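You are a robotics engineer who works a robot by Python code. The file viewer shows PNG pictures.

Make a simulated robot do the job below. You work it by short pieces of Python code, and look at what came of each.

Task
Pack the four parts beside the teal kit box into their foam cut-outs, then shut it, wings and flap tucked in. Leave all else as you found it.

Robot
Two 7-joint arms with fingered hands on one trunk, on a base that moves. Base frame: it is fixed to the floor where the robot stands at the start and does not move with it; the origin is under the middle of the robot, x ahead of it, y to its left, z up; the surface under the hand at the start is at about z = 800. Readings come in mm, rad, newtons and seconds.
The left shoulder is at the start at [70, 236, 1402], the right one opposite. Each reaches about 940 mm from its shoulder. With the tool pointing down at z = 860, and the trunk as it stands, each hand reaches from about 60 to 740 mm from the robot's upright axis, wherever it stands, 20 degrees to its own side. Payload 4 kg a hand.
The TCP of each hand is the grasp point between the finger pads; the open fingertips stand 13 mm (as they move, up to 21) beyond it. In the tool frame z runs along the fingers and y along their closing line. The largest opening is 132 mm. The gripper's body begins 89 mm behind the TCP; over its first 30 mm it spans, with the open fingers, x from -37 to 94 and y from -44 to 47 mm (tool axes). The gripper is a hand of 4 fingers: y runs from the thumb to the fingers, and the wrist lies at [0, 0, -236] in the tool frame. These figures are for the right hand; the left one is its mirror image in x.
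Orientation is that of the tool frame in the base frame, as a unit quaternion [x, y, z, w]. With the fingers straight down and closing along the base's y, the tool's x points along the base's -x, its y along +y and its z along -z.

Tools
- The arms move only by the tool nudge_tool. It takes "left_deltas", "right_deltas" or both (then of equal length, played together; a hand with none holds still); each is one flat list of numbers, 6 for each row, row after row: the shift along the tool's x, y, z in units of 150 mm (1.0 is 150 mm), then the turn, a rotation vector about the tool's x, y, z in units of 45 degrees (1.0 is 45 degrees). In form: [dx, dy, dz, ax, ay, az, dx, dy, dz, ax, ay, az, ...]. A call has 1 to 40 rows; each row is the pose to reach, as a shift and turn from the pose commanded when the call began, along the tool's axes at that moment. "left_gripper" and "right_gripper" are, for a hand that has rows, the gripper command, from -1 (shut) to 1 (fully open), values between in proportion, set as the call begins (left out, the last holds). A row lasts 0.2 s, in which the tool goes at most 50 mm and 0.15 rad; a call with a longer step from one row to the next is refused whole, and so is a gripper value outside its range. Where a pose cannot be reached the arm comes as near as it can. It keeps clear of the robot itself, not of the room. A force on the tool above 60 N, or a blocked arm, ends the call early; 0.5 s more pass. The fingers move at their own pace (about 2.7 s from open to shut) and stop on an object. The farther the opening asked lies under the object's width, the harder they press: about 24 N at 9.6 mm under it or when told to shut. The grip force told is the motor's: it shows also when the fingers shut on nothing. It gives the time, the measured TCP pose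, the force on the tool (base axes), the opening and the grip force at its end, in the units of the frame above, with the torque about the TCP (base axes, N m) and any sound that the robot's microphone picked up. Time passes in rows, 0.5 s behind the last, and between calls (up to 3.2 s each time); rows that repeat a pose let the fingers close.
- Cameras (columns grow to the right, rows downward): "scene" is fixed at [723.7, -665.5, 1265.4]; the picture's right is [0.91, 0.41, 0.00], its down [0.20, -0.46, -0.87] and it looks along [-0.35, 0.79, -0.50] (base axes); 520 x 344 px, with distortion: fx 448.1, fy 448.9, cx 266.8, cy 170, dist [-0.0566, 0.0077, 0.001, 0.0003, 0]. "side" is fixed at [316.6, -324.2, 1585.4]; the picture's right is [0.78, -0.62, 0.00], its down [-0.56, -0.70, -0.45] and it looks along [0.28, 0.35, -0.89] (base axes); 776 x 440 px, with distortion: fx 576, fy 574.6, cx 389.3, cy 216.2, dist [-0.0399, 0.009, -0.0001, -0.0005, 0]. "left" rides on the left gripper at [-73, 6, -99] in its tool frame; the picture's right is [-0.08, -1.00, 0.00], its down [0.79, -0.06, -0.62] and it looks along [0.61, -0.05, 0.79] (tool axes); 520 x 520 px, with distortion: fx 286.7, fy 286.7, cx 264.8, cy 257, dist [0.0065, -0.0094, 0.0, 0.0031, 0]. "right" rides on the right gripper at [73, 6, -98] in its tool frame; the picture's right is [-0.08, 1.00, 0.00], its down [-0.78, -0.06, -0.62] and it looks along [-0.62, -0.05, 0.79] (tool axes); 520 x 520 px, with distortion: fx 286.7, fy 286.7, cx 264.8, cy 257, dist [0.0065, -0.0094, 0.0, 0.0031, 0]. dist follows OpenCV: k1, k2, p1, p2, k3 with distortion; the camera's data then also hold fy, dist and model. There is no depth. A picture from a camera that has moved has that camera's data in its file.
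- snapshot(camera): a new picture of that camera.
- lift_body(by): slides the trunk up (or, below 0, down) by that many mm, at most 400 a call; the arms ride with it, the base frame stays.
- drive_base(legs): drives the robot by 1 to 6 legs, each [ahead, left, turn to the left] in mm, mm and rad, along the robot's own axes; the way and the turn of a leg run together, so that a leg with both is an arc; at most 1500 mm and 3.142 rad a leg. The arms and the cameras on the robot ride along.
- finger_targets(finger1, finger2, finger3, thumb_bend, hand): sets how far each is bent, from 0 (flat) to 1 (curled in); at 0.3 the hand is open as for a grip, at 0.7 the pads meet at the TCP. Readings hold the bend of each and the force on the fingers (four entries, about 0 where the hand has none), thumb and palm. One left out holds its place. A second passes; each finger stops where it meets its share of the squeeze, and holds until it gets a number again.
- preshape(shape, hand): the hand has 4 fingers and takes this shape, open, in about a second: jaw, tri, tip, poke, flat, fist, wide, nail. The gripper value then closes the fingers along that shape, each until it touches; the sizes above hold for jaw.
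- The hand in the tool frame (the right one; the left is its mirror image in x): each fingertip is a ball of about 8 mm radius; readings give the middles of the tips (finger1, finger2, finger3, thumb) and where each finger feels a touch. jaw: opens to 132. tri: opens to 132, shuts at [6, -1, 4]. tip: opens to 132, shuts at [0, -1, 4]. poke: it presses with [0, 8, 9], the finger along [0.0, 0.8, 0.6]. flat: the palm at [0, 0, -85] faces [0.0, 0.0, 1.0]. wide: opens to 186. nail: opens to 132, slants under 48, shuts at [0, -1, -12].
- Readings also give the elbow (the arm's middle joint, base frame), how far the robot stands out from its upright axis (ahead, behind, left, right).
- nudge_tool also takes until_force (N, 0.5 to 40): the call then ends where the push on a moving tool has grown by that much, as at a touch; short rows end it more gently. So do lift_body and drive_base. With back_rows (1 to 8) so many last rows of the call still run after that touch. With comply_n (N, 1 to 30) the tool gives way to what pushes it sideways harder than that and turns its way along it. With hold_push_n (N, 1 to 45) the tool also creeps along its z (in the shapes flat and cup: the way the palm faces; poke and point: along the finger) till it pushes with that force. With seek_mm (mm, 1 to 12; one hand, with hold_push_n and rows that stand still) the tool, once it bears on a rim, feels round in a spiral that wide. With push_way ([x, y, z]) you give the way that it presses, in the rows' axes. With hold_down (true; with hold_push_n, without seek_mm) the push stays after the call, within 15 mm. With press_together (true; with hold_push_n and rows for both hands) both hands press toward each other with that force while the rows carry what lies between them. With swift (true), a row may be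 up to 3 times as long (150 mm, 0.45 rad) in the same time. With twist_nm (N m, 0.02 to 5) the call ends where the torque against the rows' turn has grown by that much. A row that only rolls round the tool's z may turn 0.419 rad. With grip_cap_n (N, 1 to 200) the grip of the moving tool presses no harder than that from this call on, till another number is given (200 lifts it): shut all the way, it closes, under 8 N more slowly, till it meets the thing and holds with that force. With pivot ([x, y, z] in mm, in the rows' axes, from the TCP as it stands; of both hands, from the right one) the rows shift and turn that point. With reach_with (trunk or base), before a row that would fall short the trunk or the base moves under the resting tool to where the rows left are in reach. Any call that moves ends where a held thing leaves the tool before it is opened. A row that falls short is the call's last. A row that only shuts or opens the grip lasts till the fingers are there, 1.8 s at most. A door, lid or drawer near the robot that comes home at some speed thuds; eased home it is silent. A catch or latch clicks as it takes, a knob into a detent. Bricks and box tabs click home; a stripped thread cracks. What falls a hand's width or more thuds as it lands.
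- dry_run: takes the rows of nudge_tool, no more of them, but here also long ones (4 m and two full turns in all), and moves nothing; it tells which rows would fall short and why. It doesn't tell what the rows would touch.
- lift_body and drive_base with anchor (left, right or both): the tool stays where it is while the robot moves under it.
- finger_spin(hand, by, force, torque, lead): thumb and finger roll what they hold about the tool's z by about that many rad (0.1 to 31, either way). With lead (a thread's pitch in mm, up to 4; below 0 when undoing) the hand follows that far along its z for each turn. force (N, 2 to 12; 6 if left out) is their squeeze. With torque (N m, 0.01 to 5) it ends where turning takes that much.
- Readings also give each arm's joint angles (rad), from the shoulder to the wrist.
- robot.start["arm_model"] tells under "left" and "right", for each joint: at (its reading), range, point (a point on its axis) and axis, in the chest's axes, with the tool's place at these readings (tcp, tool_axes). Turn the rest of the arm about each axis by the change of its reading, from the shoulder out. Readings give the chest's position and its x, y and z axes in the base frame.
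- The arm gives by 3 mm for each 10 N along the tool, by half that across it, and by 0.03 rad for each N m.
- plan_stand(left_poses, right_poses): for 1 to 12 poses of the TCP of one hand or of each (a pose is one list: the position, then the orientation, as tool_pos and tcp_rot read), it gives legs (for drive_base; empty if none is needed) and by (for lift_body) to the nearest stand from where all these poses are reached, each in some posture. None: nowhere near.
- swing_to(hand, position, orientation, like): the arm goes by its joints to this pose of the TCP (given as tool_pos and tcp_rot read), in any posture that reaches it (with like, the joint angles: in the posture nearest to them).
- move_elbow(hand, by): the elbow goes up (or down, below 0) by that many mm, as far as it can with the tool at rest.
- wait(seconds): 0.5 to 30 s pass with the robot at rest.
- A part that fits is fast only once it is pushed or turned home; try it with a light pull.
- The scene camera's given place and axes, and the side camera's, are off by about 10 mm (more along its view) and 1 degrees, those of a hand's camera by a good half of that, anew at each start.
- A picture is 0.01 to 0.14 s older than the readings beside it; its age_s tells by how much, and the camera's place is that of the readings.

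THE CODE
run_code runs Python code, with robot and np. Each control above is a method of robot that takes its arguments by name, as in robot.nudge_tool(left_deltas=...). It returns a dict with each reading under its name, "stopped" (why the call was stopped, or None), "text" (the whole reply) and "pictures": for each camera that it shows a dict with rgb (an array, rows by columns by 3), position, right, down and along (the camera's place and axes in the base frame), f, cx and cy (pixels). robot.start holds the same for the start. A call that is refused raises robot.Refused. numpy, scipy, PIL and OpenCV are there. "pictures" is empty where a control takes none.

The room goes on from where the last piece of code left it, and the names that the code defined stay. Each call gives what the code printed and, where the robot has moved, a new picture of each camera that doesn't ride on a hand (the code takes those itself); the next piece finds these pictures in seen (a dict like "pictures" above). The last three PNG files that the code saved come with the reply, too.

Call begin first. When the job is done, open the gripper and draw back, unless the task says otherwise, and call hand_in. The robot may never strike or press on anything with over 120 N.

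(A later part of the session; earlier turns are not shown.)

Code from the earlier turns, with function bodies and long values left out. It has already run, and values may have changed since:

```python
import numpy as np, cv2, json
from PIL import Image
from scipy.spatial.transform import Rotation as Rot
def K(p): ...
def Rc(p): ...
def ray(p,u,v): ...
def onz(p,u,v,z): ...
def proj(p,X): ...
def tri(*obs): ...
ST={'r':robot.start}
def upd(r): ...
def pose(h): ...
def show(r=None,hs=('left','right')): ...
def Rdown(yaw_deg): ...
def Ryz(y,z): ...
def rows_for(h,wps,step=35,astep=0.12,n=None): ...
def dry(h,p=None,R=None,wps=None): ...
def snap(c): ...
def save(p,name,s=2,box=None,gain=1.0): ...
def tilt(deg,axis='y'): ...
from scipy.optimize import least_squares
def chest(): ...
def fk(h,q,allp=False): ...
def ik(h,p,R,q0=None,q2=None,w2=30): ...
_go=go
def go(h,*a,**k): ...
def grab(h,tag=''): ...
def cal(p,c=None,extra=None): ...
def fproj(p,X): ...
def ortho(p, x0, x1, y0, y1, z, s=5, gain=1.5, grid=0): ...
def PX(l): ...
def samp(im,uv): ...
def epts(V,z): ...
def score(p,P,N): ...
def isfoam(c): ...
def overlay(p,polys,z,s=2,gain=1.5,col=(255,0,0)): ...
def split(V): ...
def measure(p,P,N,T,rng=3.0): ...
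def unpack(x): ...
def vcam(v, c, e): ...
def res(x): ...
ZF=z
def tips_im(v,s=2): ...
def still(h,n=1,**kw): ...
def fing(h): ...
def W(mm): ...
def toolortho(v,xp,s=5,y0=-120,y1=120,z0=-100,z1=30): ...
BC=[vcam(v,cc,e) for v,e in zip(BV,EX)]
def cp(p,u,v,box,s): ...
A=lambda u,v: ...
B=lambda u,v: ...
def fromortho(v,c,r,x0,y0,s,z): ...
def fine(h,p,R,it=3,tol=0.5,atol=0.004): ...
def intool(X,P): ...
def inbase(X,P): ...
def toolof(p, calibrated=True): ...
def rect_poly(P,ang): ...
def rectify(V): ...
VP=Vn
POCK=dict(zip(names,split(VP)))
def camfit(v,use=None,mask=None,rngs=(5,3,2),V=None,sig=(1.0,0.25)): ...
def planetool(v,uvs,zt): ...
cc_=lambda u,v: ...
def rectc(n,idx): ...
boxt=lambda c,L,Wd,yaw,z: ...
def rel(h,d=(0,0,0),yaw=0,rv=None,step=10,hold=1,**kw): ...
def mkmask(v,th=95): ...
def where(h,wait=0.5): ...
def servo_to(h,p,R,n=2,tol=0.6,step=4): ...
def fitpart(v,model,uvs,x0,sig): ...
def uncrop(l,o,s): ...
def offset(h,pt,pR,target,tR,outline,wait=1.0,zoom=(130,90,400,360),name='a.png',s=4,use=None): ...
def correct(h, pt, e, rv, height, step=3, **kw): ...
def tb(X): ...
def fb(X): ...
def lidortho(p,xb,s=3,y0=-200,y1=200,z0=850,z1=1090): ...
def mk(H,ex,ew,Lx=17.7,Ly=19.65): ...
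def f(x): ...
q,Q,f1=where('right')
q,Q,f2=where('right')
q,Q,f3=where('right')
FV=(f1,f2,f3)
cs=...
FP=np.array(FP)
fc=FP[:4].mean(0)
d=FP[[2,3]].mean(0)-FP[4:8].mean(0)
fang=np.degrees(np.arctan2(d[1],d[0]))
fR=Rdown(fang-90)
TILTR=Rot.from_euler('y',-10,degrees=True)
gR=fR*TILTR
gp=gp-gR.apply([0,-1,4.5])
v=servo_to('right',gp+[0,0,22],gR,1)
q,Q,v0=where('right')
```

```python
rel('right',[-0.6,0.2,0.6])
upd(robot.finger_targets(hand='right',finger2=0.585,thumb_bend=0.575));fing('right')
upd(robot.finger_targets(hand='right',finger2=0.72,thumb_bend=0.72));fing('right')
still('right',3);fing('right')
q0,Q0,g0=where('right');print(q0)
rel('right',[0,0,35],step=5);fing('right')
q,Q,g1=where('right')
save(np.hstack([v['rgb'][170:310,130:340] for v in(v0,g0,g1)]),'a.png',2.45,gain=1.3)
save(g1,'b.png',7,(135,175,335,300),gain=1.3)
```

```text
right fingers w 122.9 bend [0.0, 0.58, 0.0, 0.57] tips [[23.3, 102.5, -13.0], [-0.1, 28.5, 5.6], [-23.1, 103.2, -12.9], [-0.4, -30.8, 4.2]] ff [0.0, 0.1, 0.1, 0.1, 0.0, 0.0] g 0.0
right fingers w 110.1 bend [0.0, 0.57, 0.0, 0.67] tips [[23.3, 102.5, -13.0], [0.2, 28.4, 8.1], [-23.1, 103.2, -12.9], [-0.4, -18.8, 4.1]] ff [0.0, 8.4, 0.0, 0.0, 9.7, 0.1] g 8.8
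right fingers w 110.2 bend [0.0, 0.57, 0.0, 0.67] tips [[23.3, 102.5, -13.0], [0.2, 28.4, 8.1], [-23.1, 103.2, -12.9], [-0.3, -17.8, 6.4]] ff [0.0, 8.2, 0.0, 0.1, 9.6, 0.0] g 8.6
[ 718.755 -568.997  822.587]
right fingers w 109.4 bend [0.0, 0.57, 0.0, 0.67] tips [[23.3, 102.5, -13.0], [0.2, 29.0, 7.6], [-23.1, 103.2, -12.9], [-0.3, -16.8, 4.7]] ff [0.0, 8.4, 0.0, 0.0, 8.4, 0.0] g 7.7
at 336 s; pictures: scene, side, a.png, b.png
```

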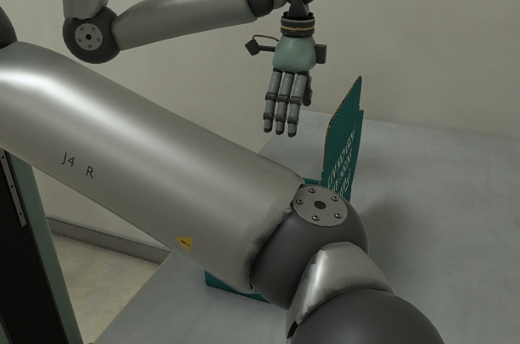

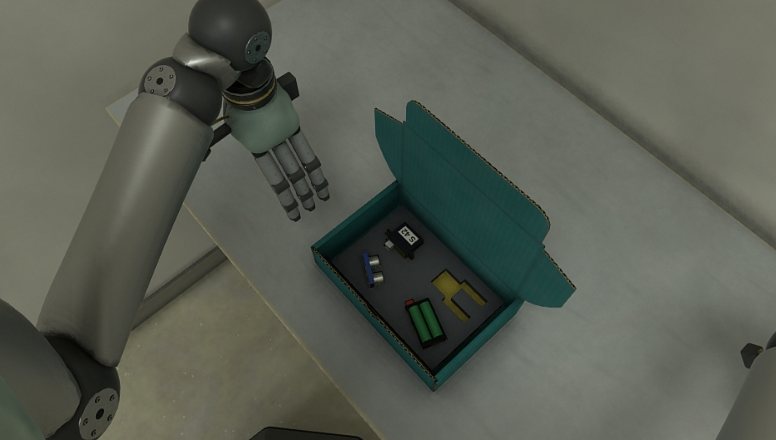

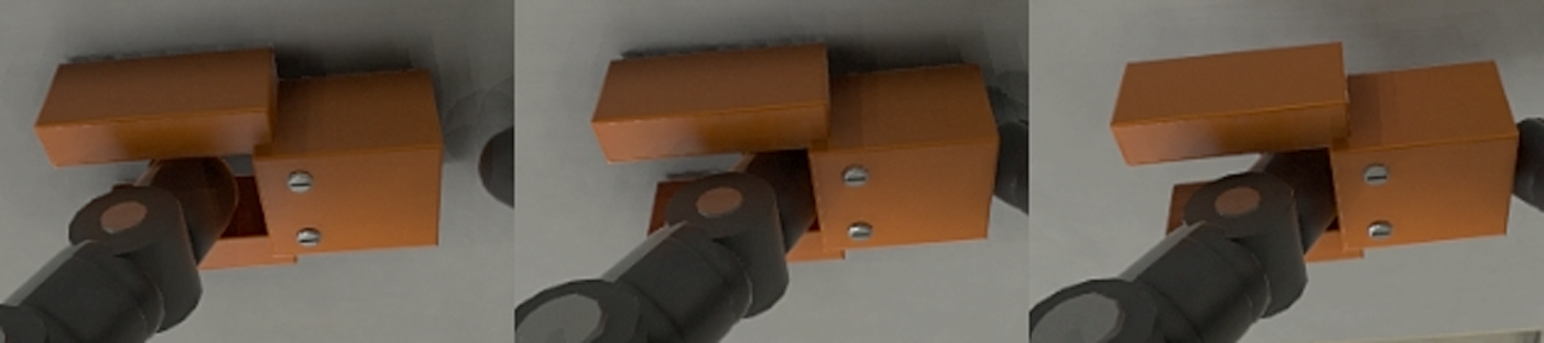

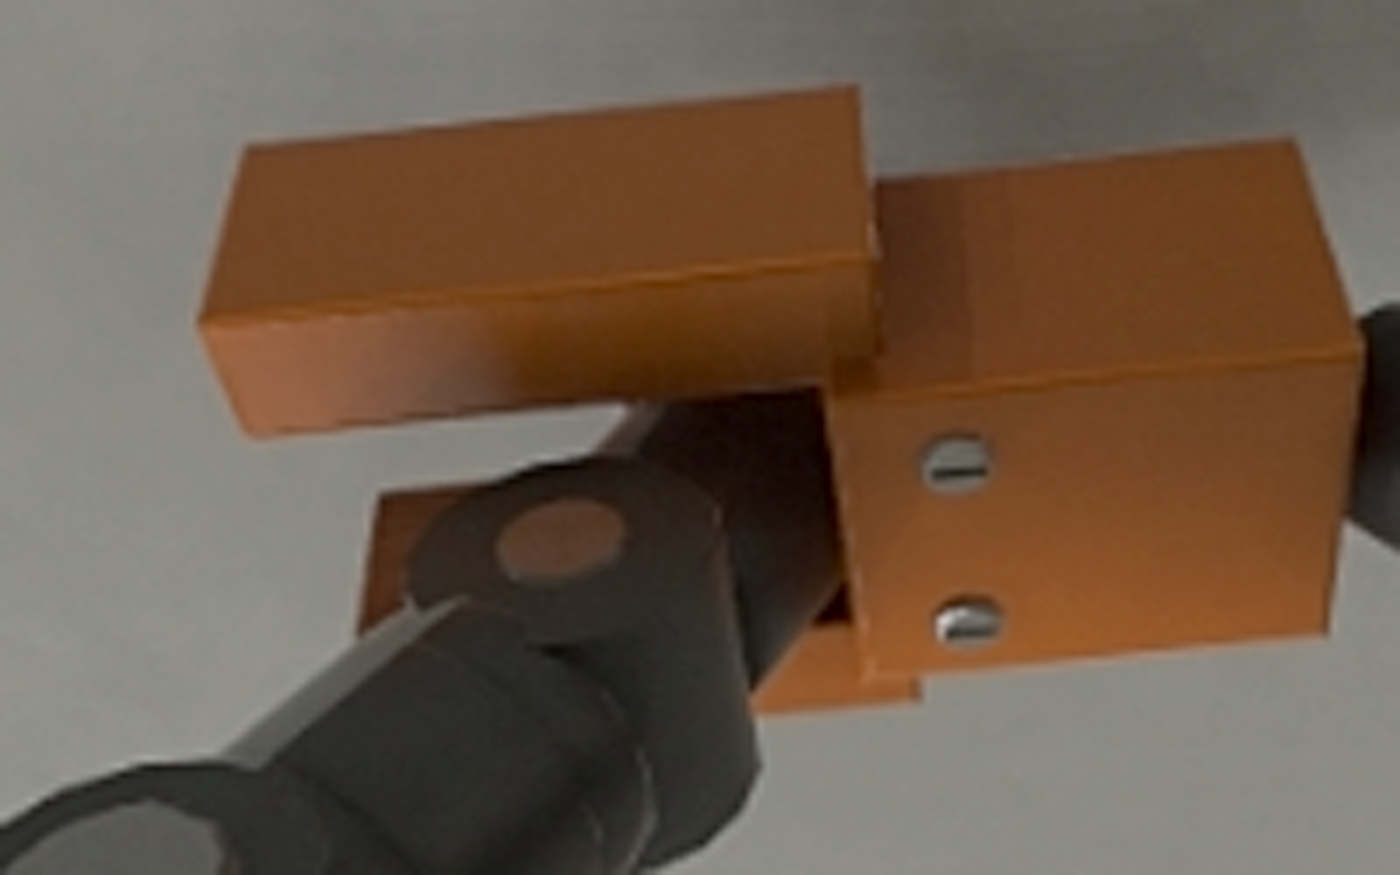

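```python
go('right',wps=[([660,-555,880],gR),([590,-540,920],Rdown(-40)*TILTR),([540,-500,940],Rdown(2.7)*TILTR)],step=20,astep=0.1)
go('left',[450,200,950],Rdown(180))
r=upd(robot.drive_base(legs=[[-80,0,0],[0,250,0]]));show();print(r['robot x, y, heading'])
q,Q,g2=where('right');fing('right')
save(g2,'b.png',7,(135,175,335,300),gain=1.3)
```

```text
t 341.3 stopped None
  right [539.0, -500.9, 939.6] y [-0.053  0.999  0.007] z [ 0.175  0.017 -0.984] F [-0.5, -0.1, 0.1] w 109.3 g 8.0 q [-0.065, 0.152, -0.281, 1.946, 0.763, -1.702, -2.072]
t 343.2 stopped None
  left [450.2, 199.1, 948.5] y [ 0.006 -1.    -0.002] z [-0.     0.002 -1.   ] F [-0.2, -1.0, 0.4] w 131.4 g 0.1 q [0.065, -0.089, 0.846, 1.904, -0.344, -1.892, -2.079]
t 351.1 stopped stopped in leg 2: the robot was blocked (the scanner: something stands in an arm's way); the commanded pose is now the measured one
  left [371.6, 432.3, 948.9] y [ 0.006 -1.     0.   ] z [ 0.  0. -1.] F [0.4, -2.6, -1.3] w 131.0 g 0.1 q [0.066, -0.093, 0.846, 1.906, -0.344, -1.895, -2.079]
  right [461.4, -265.1, 939.0] y [-0.053  0.999  0.007] z [ 0.175  0.017 -0.984] F [-0.4, 0.1, -0.3] w 109.3 g 8.1 q [-0.066, 0.154, -0.284, 1.948, 0.763, -1.702, -2.068]
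[11.0, -42.4, -0.01]
right fingers w 109.3 bend [0.0, 0.57, 0.0, 0.67] tips [[23.3, 102.5, -13.0], [0.2, 29.0, 7.6], [-23.1, 103.2, -12.9], [-0.3, -16.8, 4.7]] ff [0.0, 8.4, 0.0, 0.0, 8.4, 0.0] g 8.5
at 352 s; pictures: scene, side, b.png
```

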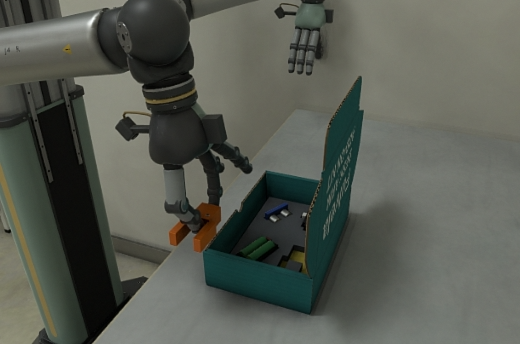

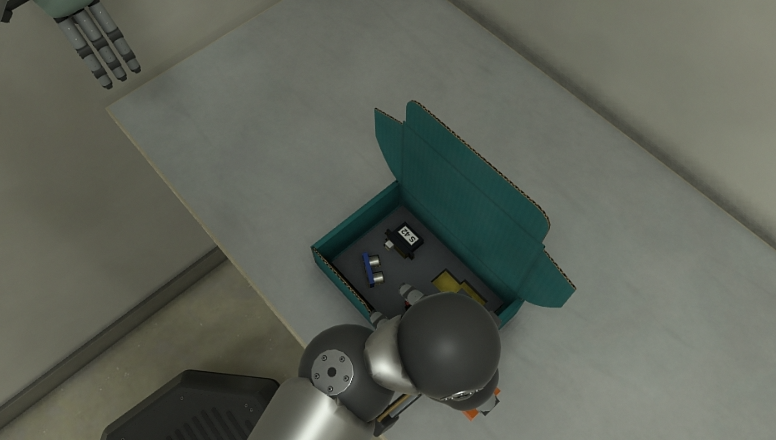

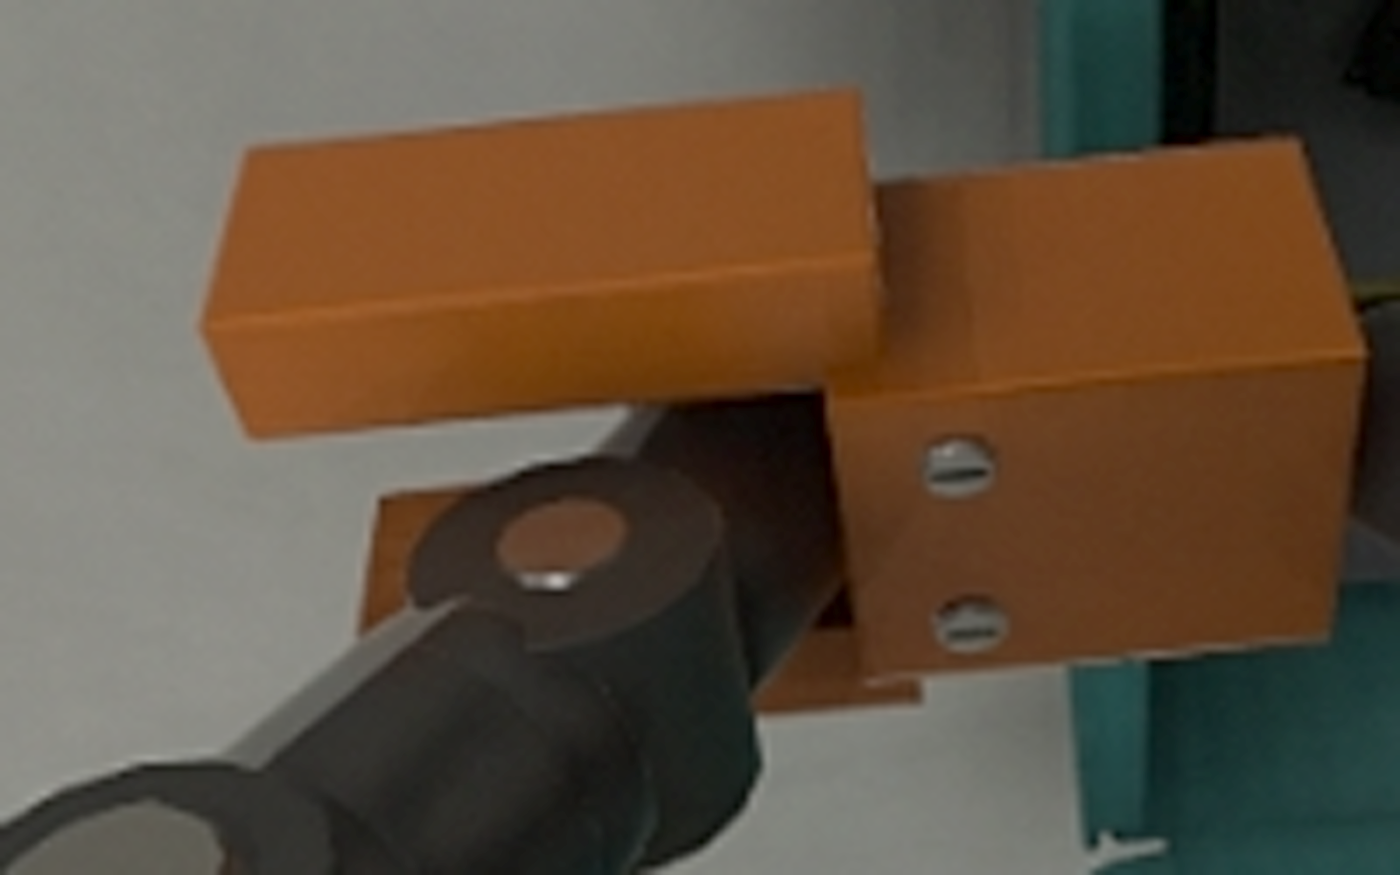

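```python
fing('left')
go('left',[375,250,950],Rdown(180));fing('left')
uvs=uncrop([(247,149),(860,88),(200,328),(877,254),(252,441),(1301,138),(1367,352),(1331,638),(867,685),(923,703),(379,498)],(135,175),7)
p=cal(g2);P=toolof(p)
def mk(Hp,Hb,s=1): return np.array([[21.75,-54.4,0],[21.75,-12.8,0],[21.75,-54.4,-Hp],[21.75,-12.8,-Hp],[11.95,-54.4,-Hp],[13.9,16.85,0],[13.9,16.85,-Hb],[-13.9,16.85,-Hb],[-13.9,-16.85,-Hb],[-21.75,-12.8,-Hp],[-11.95,-54.4,0]])*s
R0p=TILTR.inv();t0=intool(np.r_[fc[:2],801.5],(q0,Q0))+[0,6.5,0];print(t0)
x0=np.r_[t0,0,0,0,18.5,22.5];sg=np.array([3,3,2,3,1.5,3,2,2])
def f(x):
    X=inbase((R0p*Rot.from_rotvec(np.radians(x[3:6]))).apply(mk(*x[6:]))+x[:3],P)
    return np.r_[((fproj(p,X)-uvs)/0.4).ravel(),(x-x0)/sg]
s=least_squares(f,x0);print(s.x,s.fun.round(1))
pt=s.x[:3];pR=R0p*Rot.from_rotvec(np.radians(s.x[3:6]));M_=mk(*s.x[6:]);print('bottom under TCP',TILTR.apply(pt))
```

```text
left jaw w 131.1 bend [0.3, 0.3, 0.3, 0.3] tips [[-22.8, 73.9, 4.5], [-0.1, 74.1, 4.4], [22.7, 73.8, 5.6], [0.5, -74.9, 4.4]] ff [0.0, 0.1, 0.0, 0.0, 2.2, 0.0] g 0.0
t 353.4 stopped None
  left [375.0, 249.7, 952.4] y [ 0. -1.  0.] z [ 0.004  0.    -1.   ] F [0.1, -0.3, 0.1] w 131.5 g 0.0 q [-0.195, -0.183, 0.34, 2.124, -0.333, -1.888, -1.621]
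  !! stops so far: 1
left jaw w 131.5 bend [0.3, 0.3, 0.3, 0.29] tips [[-22.8, 73.9, 4.5], [-0.1, 74.1, 4.4], [22.7, 73.8, 5.6], [0.1, -75.2, 2.8]] ff [0.0, 0.1, 0.0, 0.0, 0.0, 0.1] g 0.0
[ 2.636  5.351 20.953]
[ 2.419  6.587 19.98   2.547 -0.002  0.445 18.034 22.216] [-0.4  0.2  0.9 -0.6 -0.1 -0.8  0.1  1.2 -0.5 -0.  -1.2  0.2  0.2 -0.4 -0.1  0.5 -0.1 -0.1  0.9 -0.6  0.6  0.3 -0.1  0.4 -0.5  0.8 -0.   0.1 -0.2 -0.1]
bottom under TCP [-1.087  6.587 20.097]
at 353 s; pictures: scene, side
```

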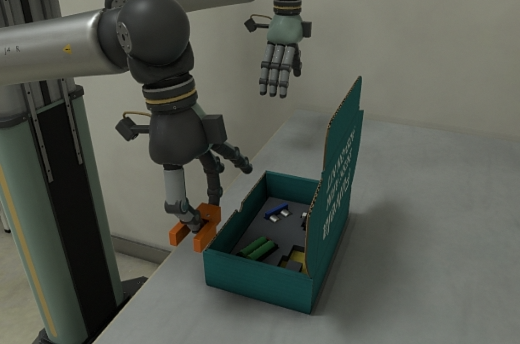

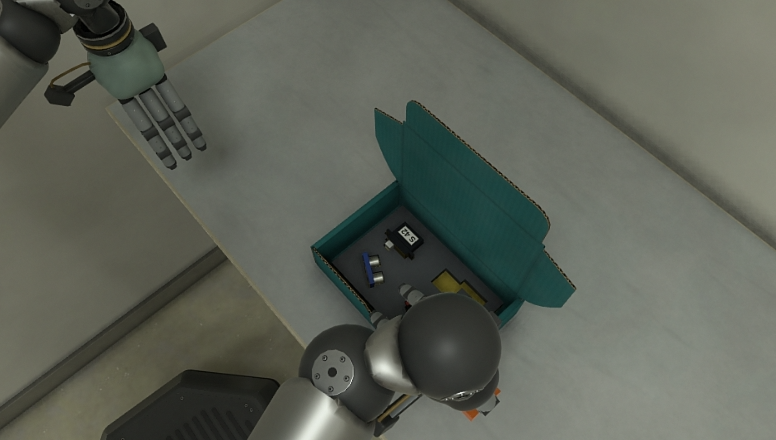

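```python
Qs,Ms=rect_poly(POCK['fork'],92.7);ptg=np.array([(Qs[[0,7,8,11],0].mean()+Qs[3,0])/2+18.78,Qs[:,1].mean()])@Ms;print(ptg)
tR=Rdown(2.7);Rp=tR*pR.inv();tgt=np.r_[ptg,824]-Rp.apply(pt);print(tgt,Rp.apply([0,0,1]))
print('tips at rim level',inbase(np.array(ST['r']['right_fingertips']),(tgt,Rp)))
OUT=[np.array([[21.75,-54.4,0],[21.75,-12.8,0],[13.9,-12.8,0],[13.9,16.85,0],[-13.9,16.85,0],[-13.9,-12.8,0],[-21.75,-12.8,0],[-21.75,-54.4,0],[-11.95,-54.4,0],[-11.95,-16.85,0],[11.95,-16.85,0],[11.95,-54.4,0]])]
MASK=mkmask(g1,70)
go('right',wps=[([500,-170,930],Rp),([530,tgt[1],905],Rp)],step=20)
go('right',tgt+[0,0,35],Rp,step=6,until_force=4)
e,rv=offset('right',pt,pR,ptg,tR,OUT,use=['fork'],zoom=(110,90,380,360));fing('right')
```

```text
[ 561.014 -155.307]
[ 560.336 -162.829  843.784] [ 0.171  0.053 -0.984]
tips at rim level [[ 529.572  -62.356  857.084]
 [ 559.85  -133.506  837.561]
 [ 575.196  -59.503  865.072]
 [ 562.356 -179.323  838.465]]
t 355.6 stopped None
  right [528.6, -161.7, 904.8] y [-0.052  0.998  0.046] z [ 0.17   0.054 -0.984] F [-0.2, 0.4, -1.2] w 109.3 g 8.7 q [0.122, -0.049, -0.361, 1.607, 0.682, -1.552, -1.941]
  !! stops so far: 1
t 358.2 stopped None
  right [560.8, -165.4, 877.2] y [-0.052  0.998  0.046] z [ 0.172  0.054 -0.984] F [-1.0, 0.3, -0.2] w 109.3 g 8.1 q [0.187, -0.133, -0.241, 1.431, 0.597, -1.44, -1.967]
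  !! stops so far: 1
camfit [ 0.02  2.03 -0.6   0.17  0.03  0.16] n 25 inl 17
need dx,dy [-0.56  2.42] height 34.0 turn deg [-0.13  0.11  0.22] read [ 560.9 -165.6  879.6] F [-0.2, -0.5, 0.1]
right fingers w 109.3 bend [0.0, 0.57, 0.0, 0.67] tips [[23.3, 102.5, -13.0], [0.2, 29.0, 7.6], [-23.1, 103.2, -12.9], [-0.3, -16.8, 4.7]] ff [0.0, 8.4, 0.0, 0.0, 8.5, 0.0] g 8.1
at 359 s; pictures: scene, side, a.png
```

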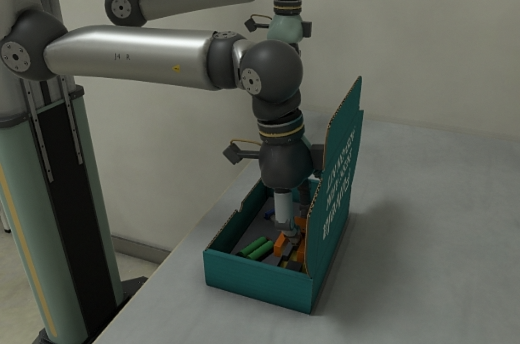

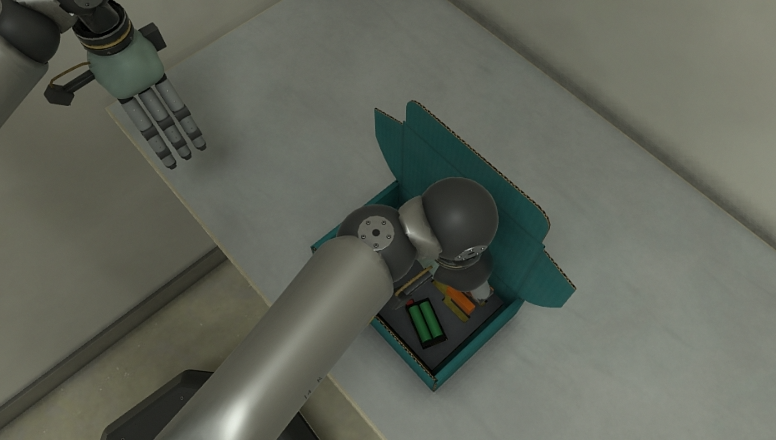

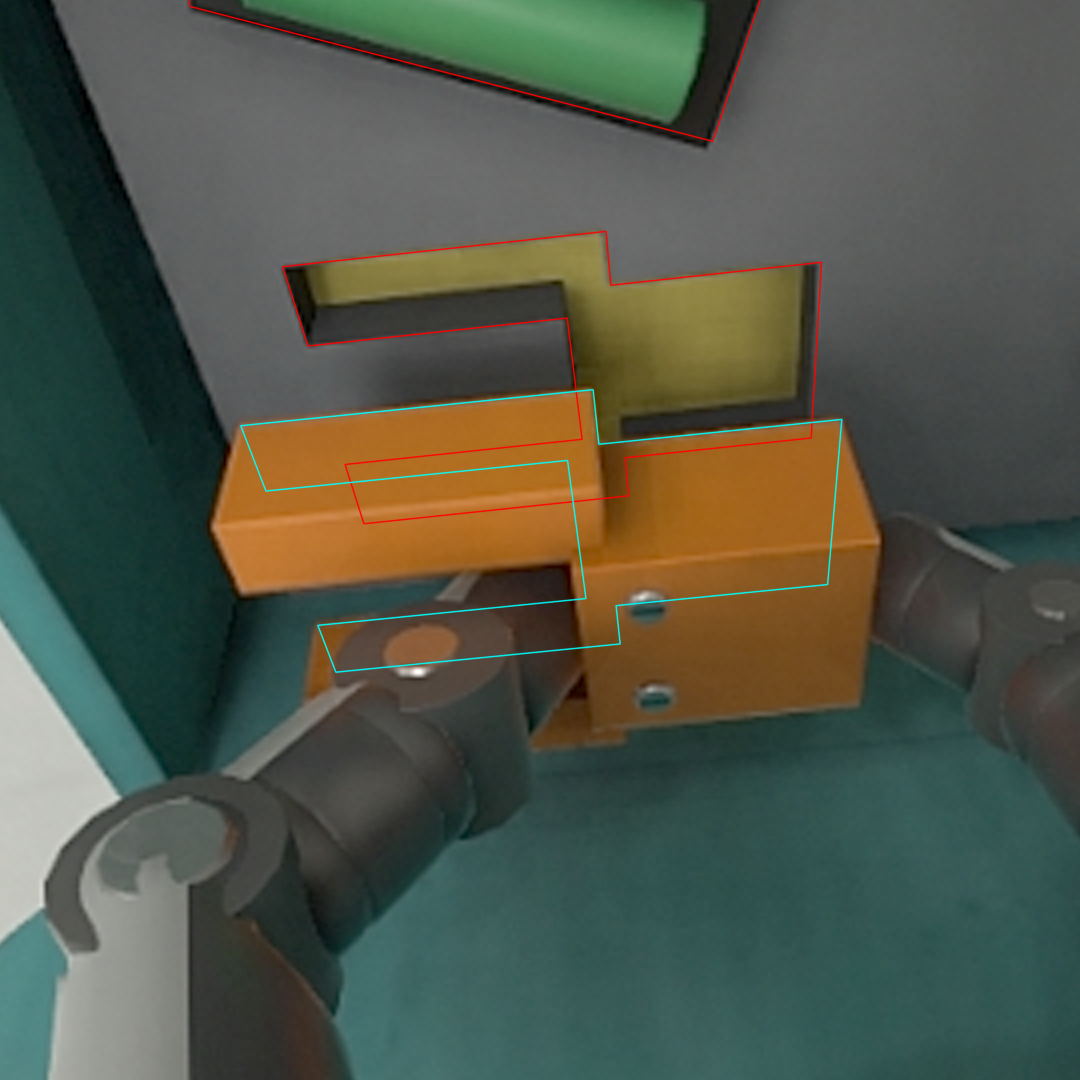

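```python
mm=np.zeros((520,520),np.uint8)
cv2.fillPoly(mm,[np.array([(168,193),(260,184),(262,197),(323,192),(333,214),(520,200),(520,520),(0,520),(0,280),(158,240),(160,218)])],1);MASK=mm>0
def offs(**k): return offset('right',pt,pR,ptg,tR,OUT,use=['fork'],zoom=(110,90,380,360),**k)
e,rv=offs(wait=0)
correct('right',pt,e,rv,12,step=4,until_force=3)
e,rv=offs()
correct('right',pt,e,rv,5,step=2,until_force=3)
e,rv=offs();fing('right')
```

```text
camfit [-0.42  2.33  0.25  0.28  0.03  0.07] n 56 inl 40
need dx,dy [-0.13  2.09] height 34.9 turn deg [-0.19  0.11  0.27] read [ 560.9 -165.6  879.6] F [-0.2, -0.5, 0.1]
  !! stops so far: 1
camfit [ 0.66 -0.1   0.31 -0.04 -0.06  0.06] n 32 inl 23
need dx,dy [-0.7  -0.23] height 13.1 turn deg [-0.02  0.05 -0.3 ] read [ 561.  -162.9  857. ] F [0.9, -0.6, 0.0]
  !! stops so far: 1
camfit [-0.08  0.56 -0.48  0.06  0.02  0.01] n 29 inl 28
need dx,dy [ 0.68 -0.16] height 4.6 turn deg [ 0.01  0.03 -0.32] read [ 560.2 -163.1  847.5] F [0.5, 0.2, -0.4]
right fingers w 109.3 bend [0.0, 0.57, 0.0, 0.67] tips [[23.3, 102.5, -13.0], [0.2, 29.0, 7.6], [-23.1, 103.2, -12.9], [-0.3, -16.8, 4.7]] ff [0.0, 8.4, 0.1, 0.0, 8.6, 0.1] g 8.3
at 364 s; pictures: scene, side, a.png
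```

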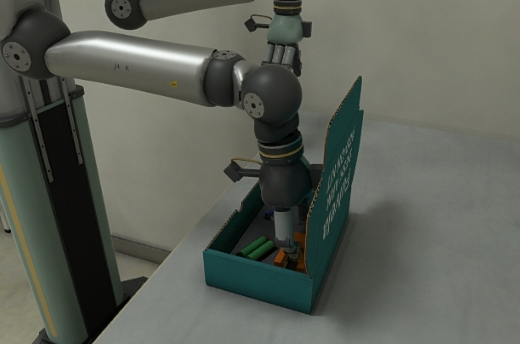

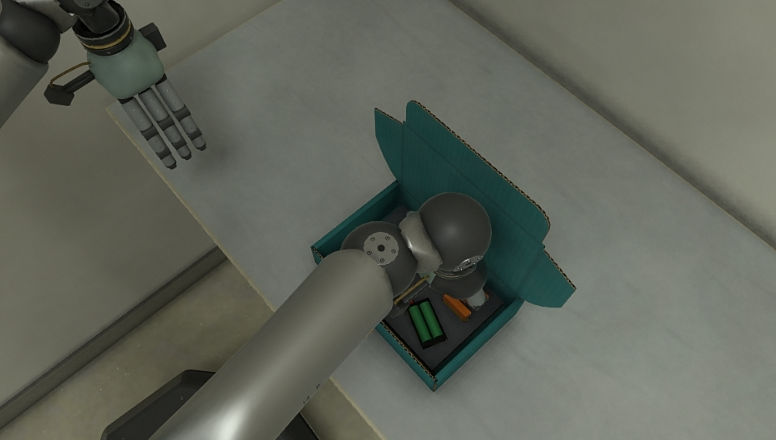

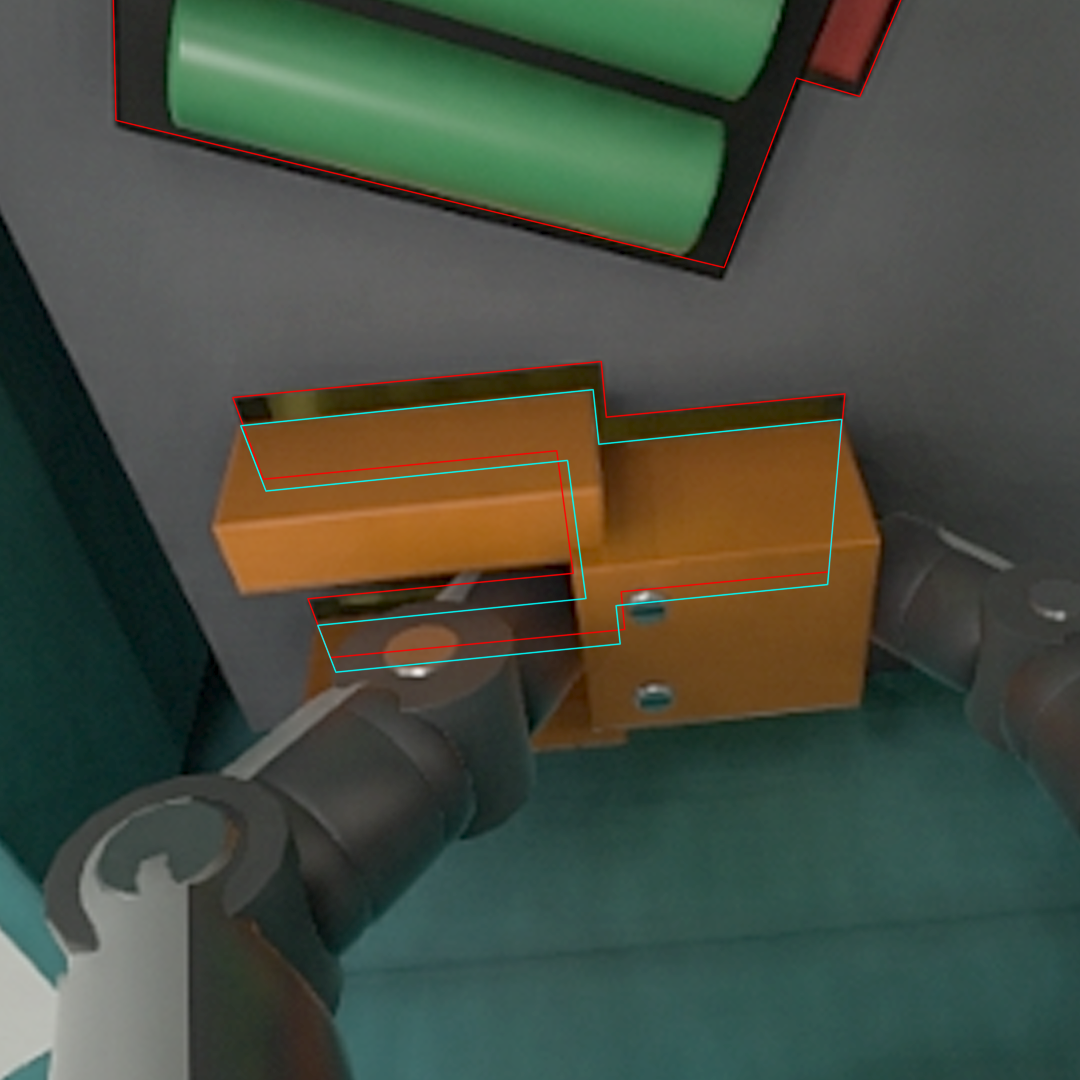

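```python
_g2=go
def go(h,*a,**k):
    r=_go(h,*a,**k)
    for l in r['text'].split('\n'):
        if any(w in l for w in('reach','sound','heard','click','thud','left the')): print('  !!',l)
    return r
correct('right',pt,e*[0.5,1,1],rv,2,step=1.5,until_force=3)
e,rv=offs()
```

```text
camfit [ 0.12  0.01  0.09 -0.   -0.01  0.  ] n 2 inl 2
need dx,dy [0.79 0.45] height 1.6 turn deg [-0.05 -0.09  0.23] read [ 558.9 -164.   845.4] F [0.5, -0.5, -0.7]
at 366 s; pictures: scene, side, a.png
```

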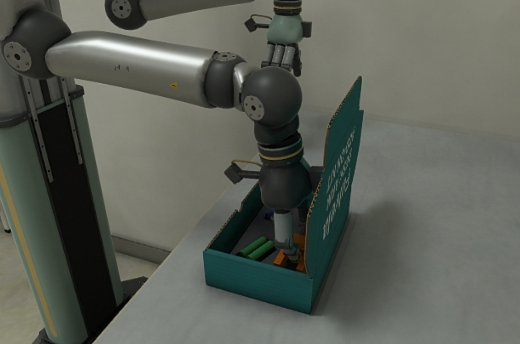

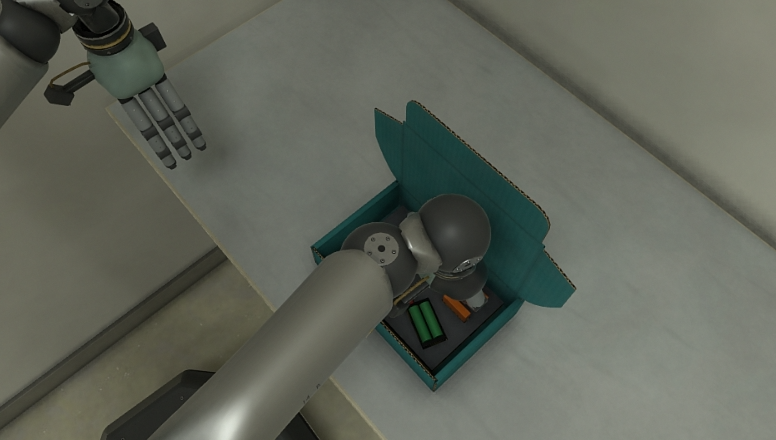

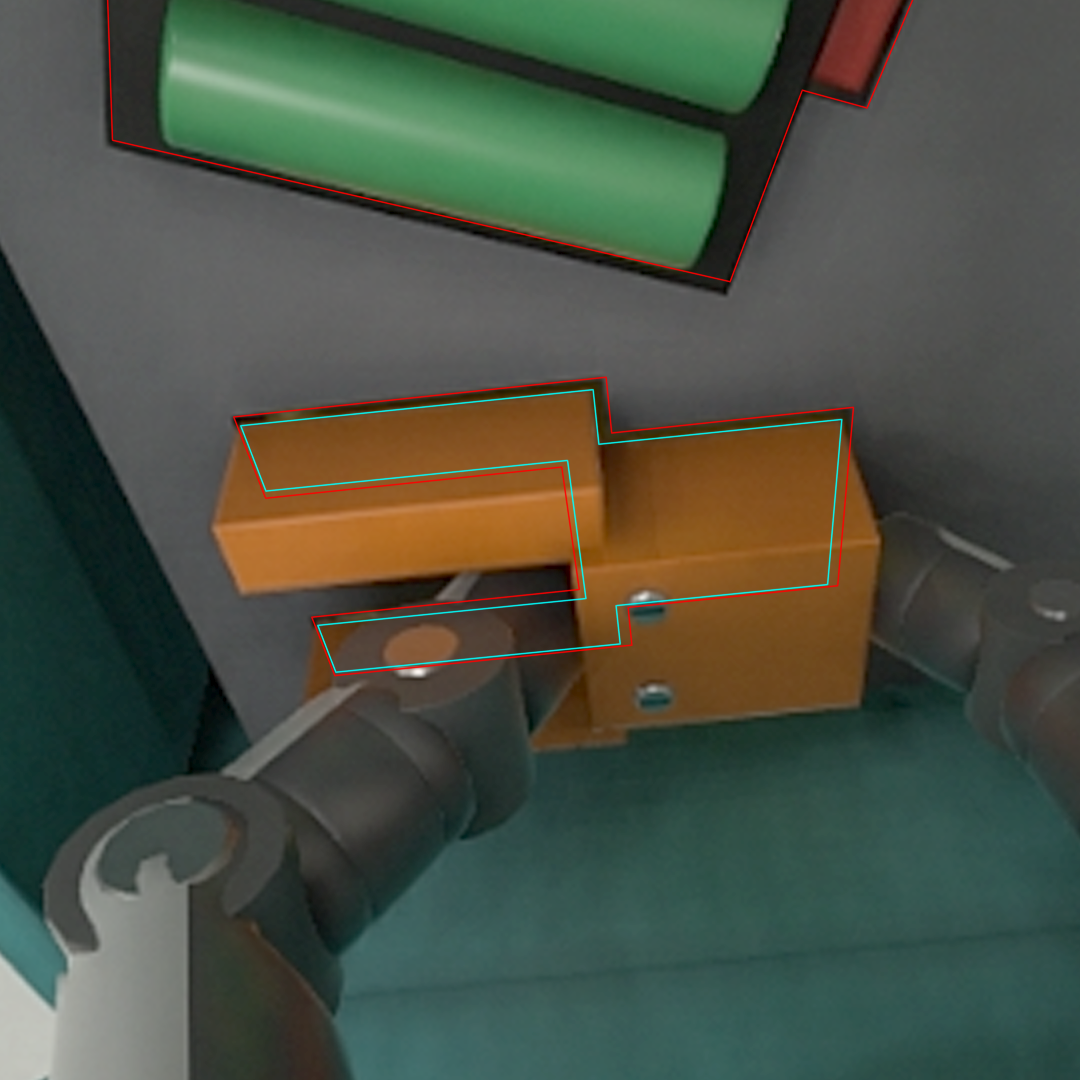

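```python
rel('right',[0.2,0.3,-6],step=1,until_force=2.5)
upd(robot.wait(seconds=0.5));show(hs=('right',));fing('right')
v=grab('right','in');save(v,'a.png',4,(110,90,380,360),gain=1.5)
```

```text
t 368.4 stopped None
  right [560.2, -163.1, 842.0] y [-0.052  0.998  0.042] z [ 0.17   0.05  -0.984] F [-0.4, 0.5, 2.5] w 109.2 g 10.2 q [0.182, -0.161, -0.178, 1.328, 0.461, -1.332, -1.887]
right fingers w 109.2 bend [0.0, 0.56, 0.0, 0.68] tips [[23.3, 102.5, -13.0], [0.2, 29.0, 7.6], [-23.1, 103.2, -12.9], [-0.3, -16.8, 4.7]] ff [0.0, 8.9, 0.0, 0.0, 11.5, 0.0] g 10.2
at 368 s; pictures: scene, side, a.png
```

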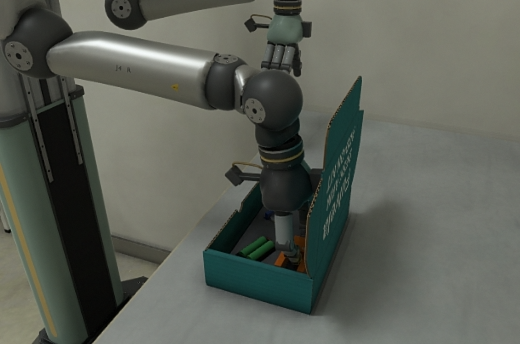

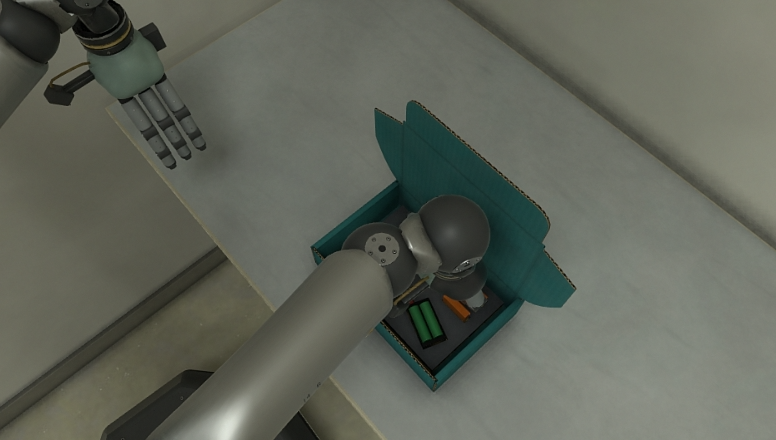

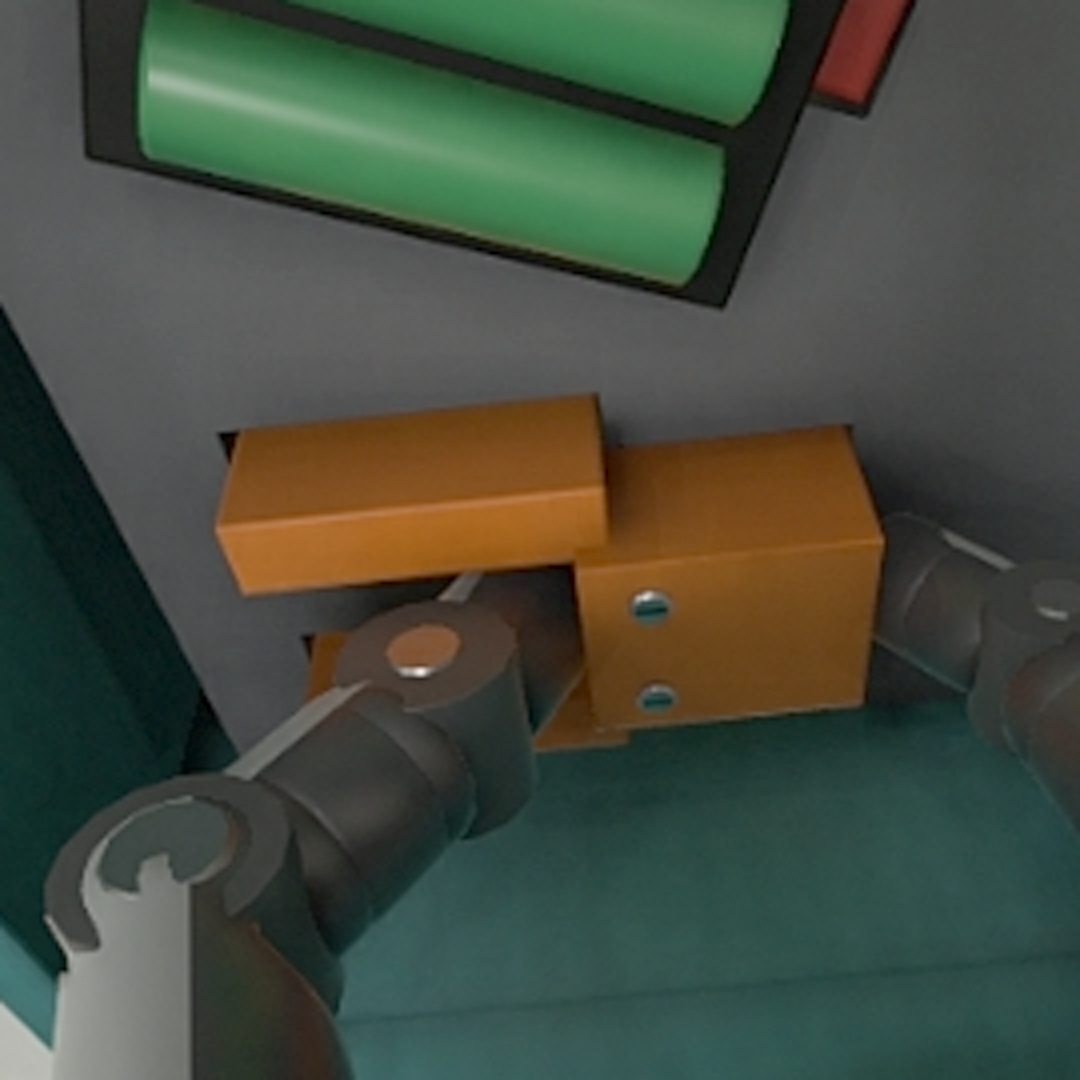

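```python
rel('right',[0,-0.6,1.0],step=1)
r=upd(robot.finger_targets(hand='right',finger2=0.55,thumb_bend=0.63));fing('right');show(hs=('right',))
v=grab('right','rel')
rel('right',[0,0,20],step=4)
rel('right',[-25,5,45],step=15)
v2=grab('right','chk')
save(v,'a.png',4,(110,90,380,360),gain=1.5)
Image.fromarray(overlay(cal(v2),split(VP),ZF,4,gain=1.6)[250:1250,400:1800]).save('b.png')
```

```text
right fingers w 114.0 bend [0.0, 0.55, 0.0, 0.63] tips [[23.3, 102.5, -13.0], [-0.1, 33.0, 6.5], [-23.1, 103.2, -12.9], [-0.3, -22.0, 4.4]] ff [0.0, 0.1, 0.0, 0.0, 0.0, 0.0] g 0.0
t 370.2 stopped None
  right [561.0, -163.8, 840.8] y [-0.052  0.998  0.044] z [ 0.168  0.052 -0.984] F [-0.6, -0.3, -0.5] w 114.0 g 0.0 q [0.18, -0.161, -0.173, 1.328, 0.457, -1.332, -1.888]
at 373 s; pictures: scene, side, a.png, b.png
```

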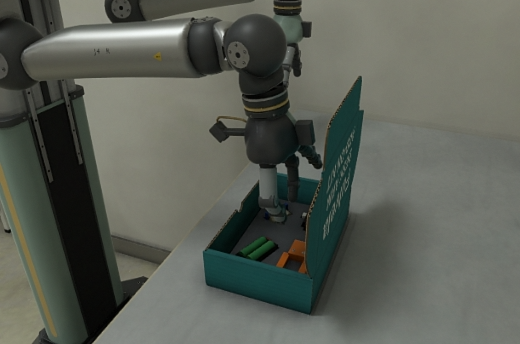

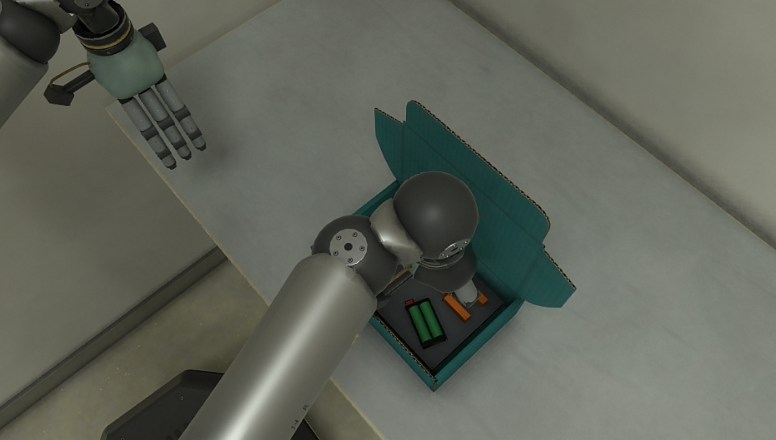

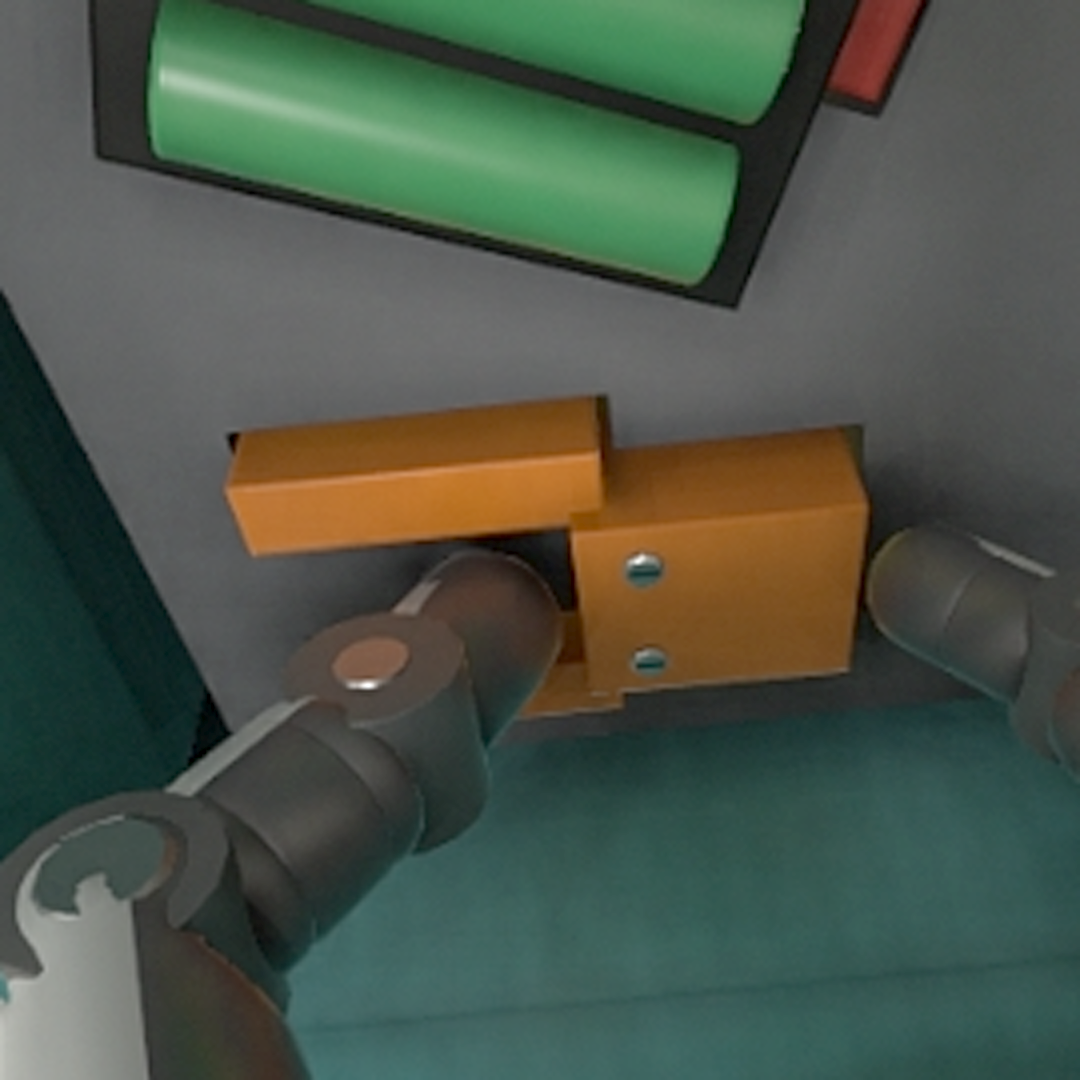

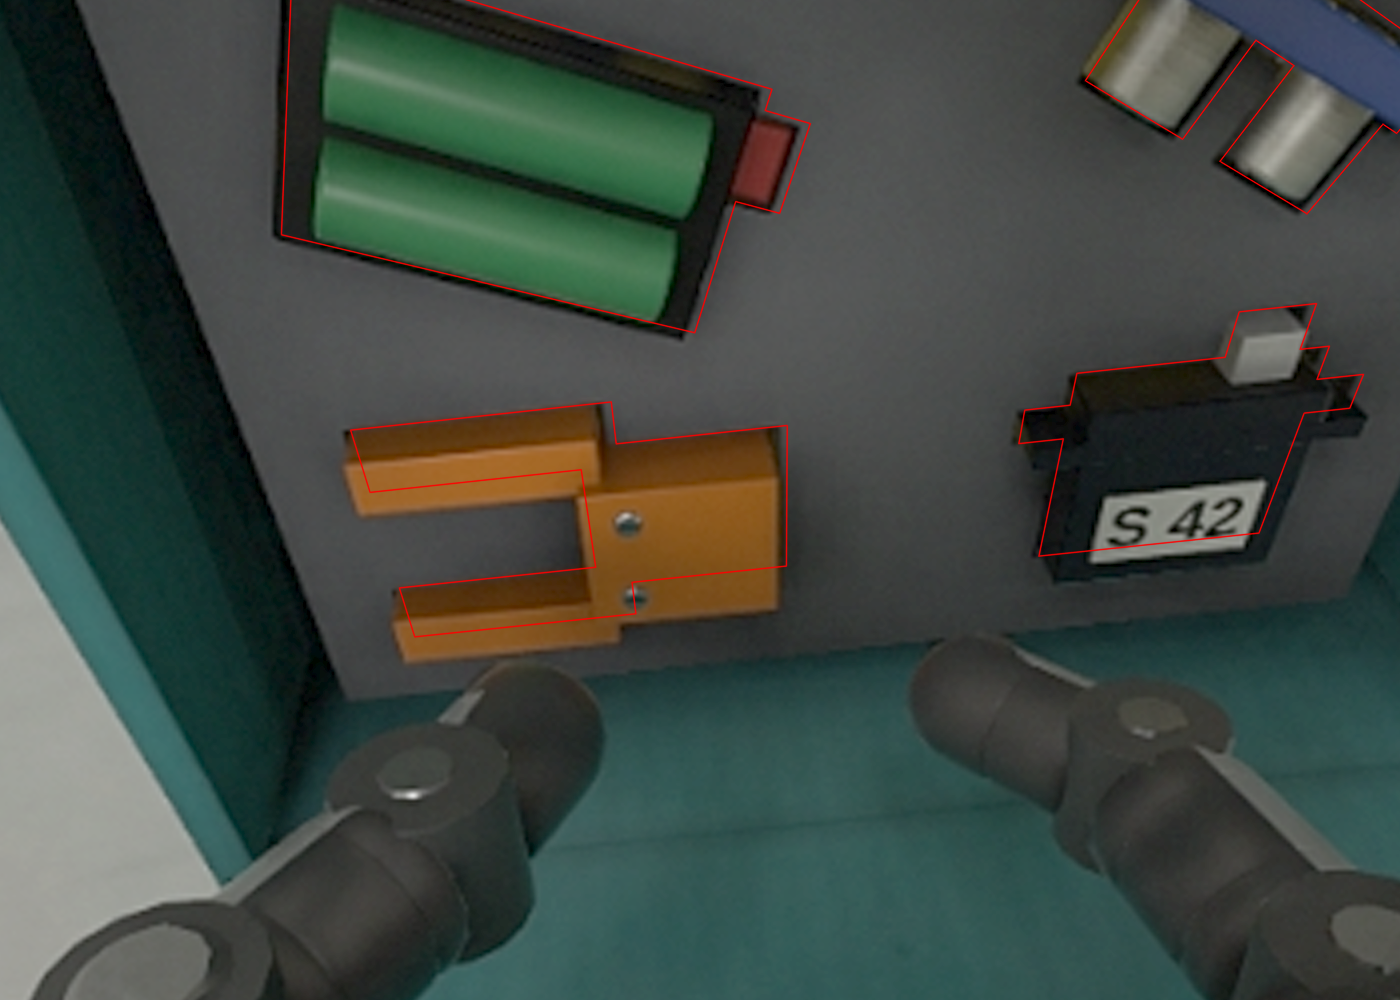

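```python
go('right',[495,-130,925],Rdown(0));upd(robot.preshape(shape='jaw',hand='right'))
go('right',[490,-125,915],Rdown(55));q,Q,c1=where('right')
go('right',[490,-150,915],Rdown(-55));q,Q,c2=where('right')
ims=[ortho(cal(v),465,600,-225,-30,834,5,gain=1.8) for v in (c1,c2)]
Image.fromarray(np.vstack(ims)).save('a.png')
# pocket depth from an early view
Image.fromarray(np.vstack([overlay(BC[1],[POCK['batt'],POCK['fork']],z,4,gain=2)[560:1180,580:1200] for z in (814,)])).save('b.png')
```

```text
t 374.5 stopped None
  right [494.0, -127.2, 923.0] y [-0.002  1.    -0.004] z [ 0.    -0.004 -1.   ] F [-1.2, -0.4, -0.2] w 113.4 g 0.1 q [0.215, 0.031, -0.564, 1.599, 0.607, -1.808, -1.623]
t 377.8 stopped None
  right [490.1, -124.2, 914.6] y [-0.819  0.573  0.004] z [-0.007 -0.004 -1.   ] F [-0.6, -0.9, -0.1] w 132.0 g 0.1 q [0.143, -0.028, -0.41, 1.623, 0.161, -1.773, -2.283]
t 382.2 stopped None
  right [490.8, -150.4, 915.4] y [0.819 0.573 0.005] z [ 0.003  0.005 -1.   ] F [-0.2, 0.3, 0.5] w 132.0 g 0.1 q [0.248, 0.087, -0.642, 1.571, 1.004, -1.831, -0.986]
at 383 s; pictures: scene, side, a.png, b.png
```

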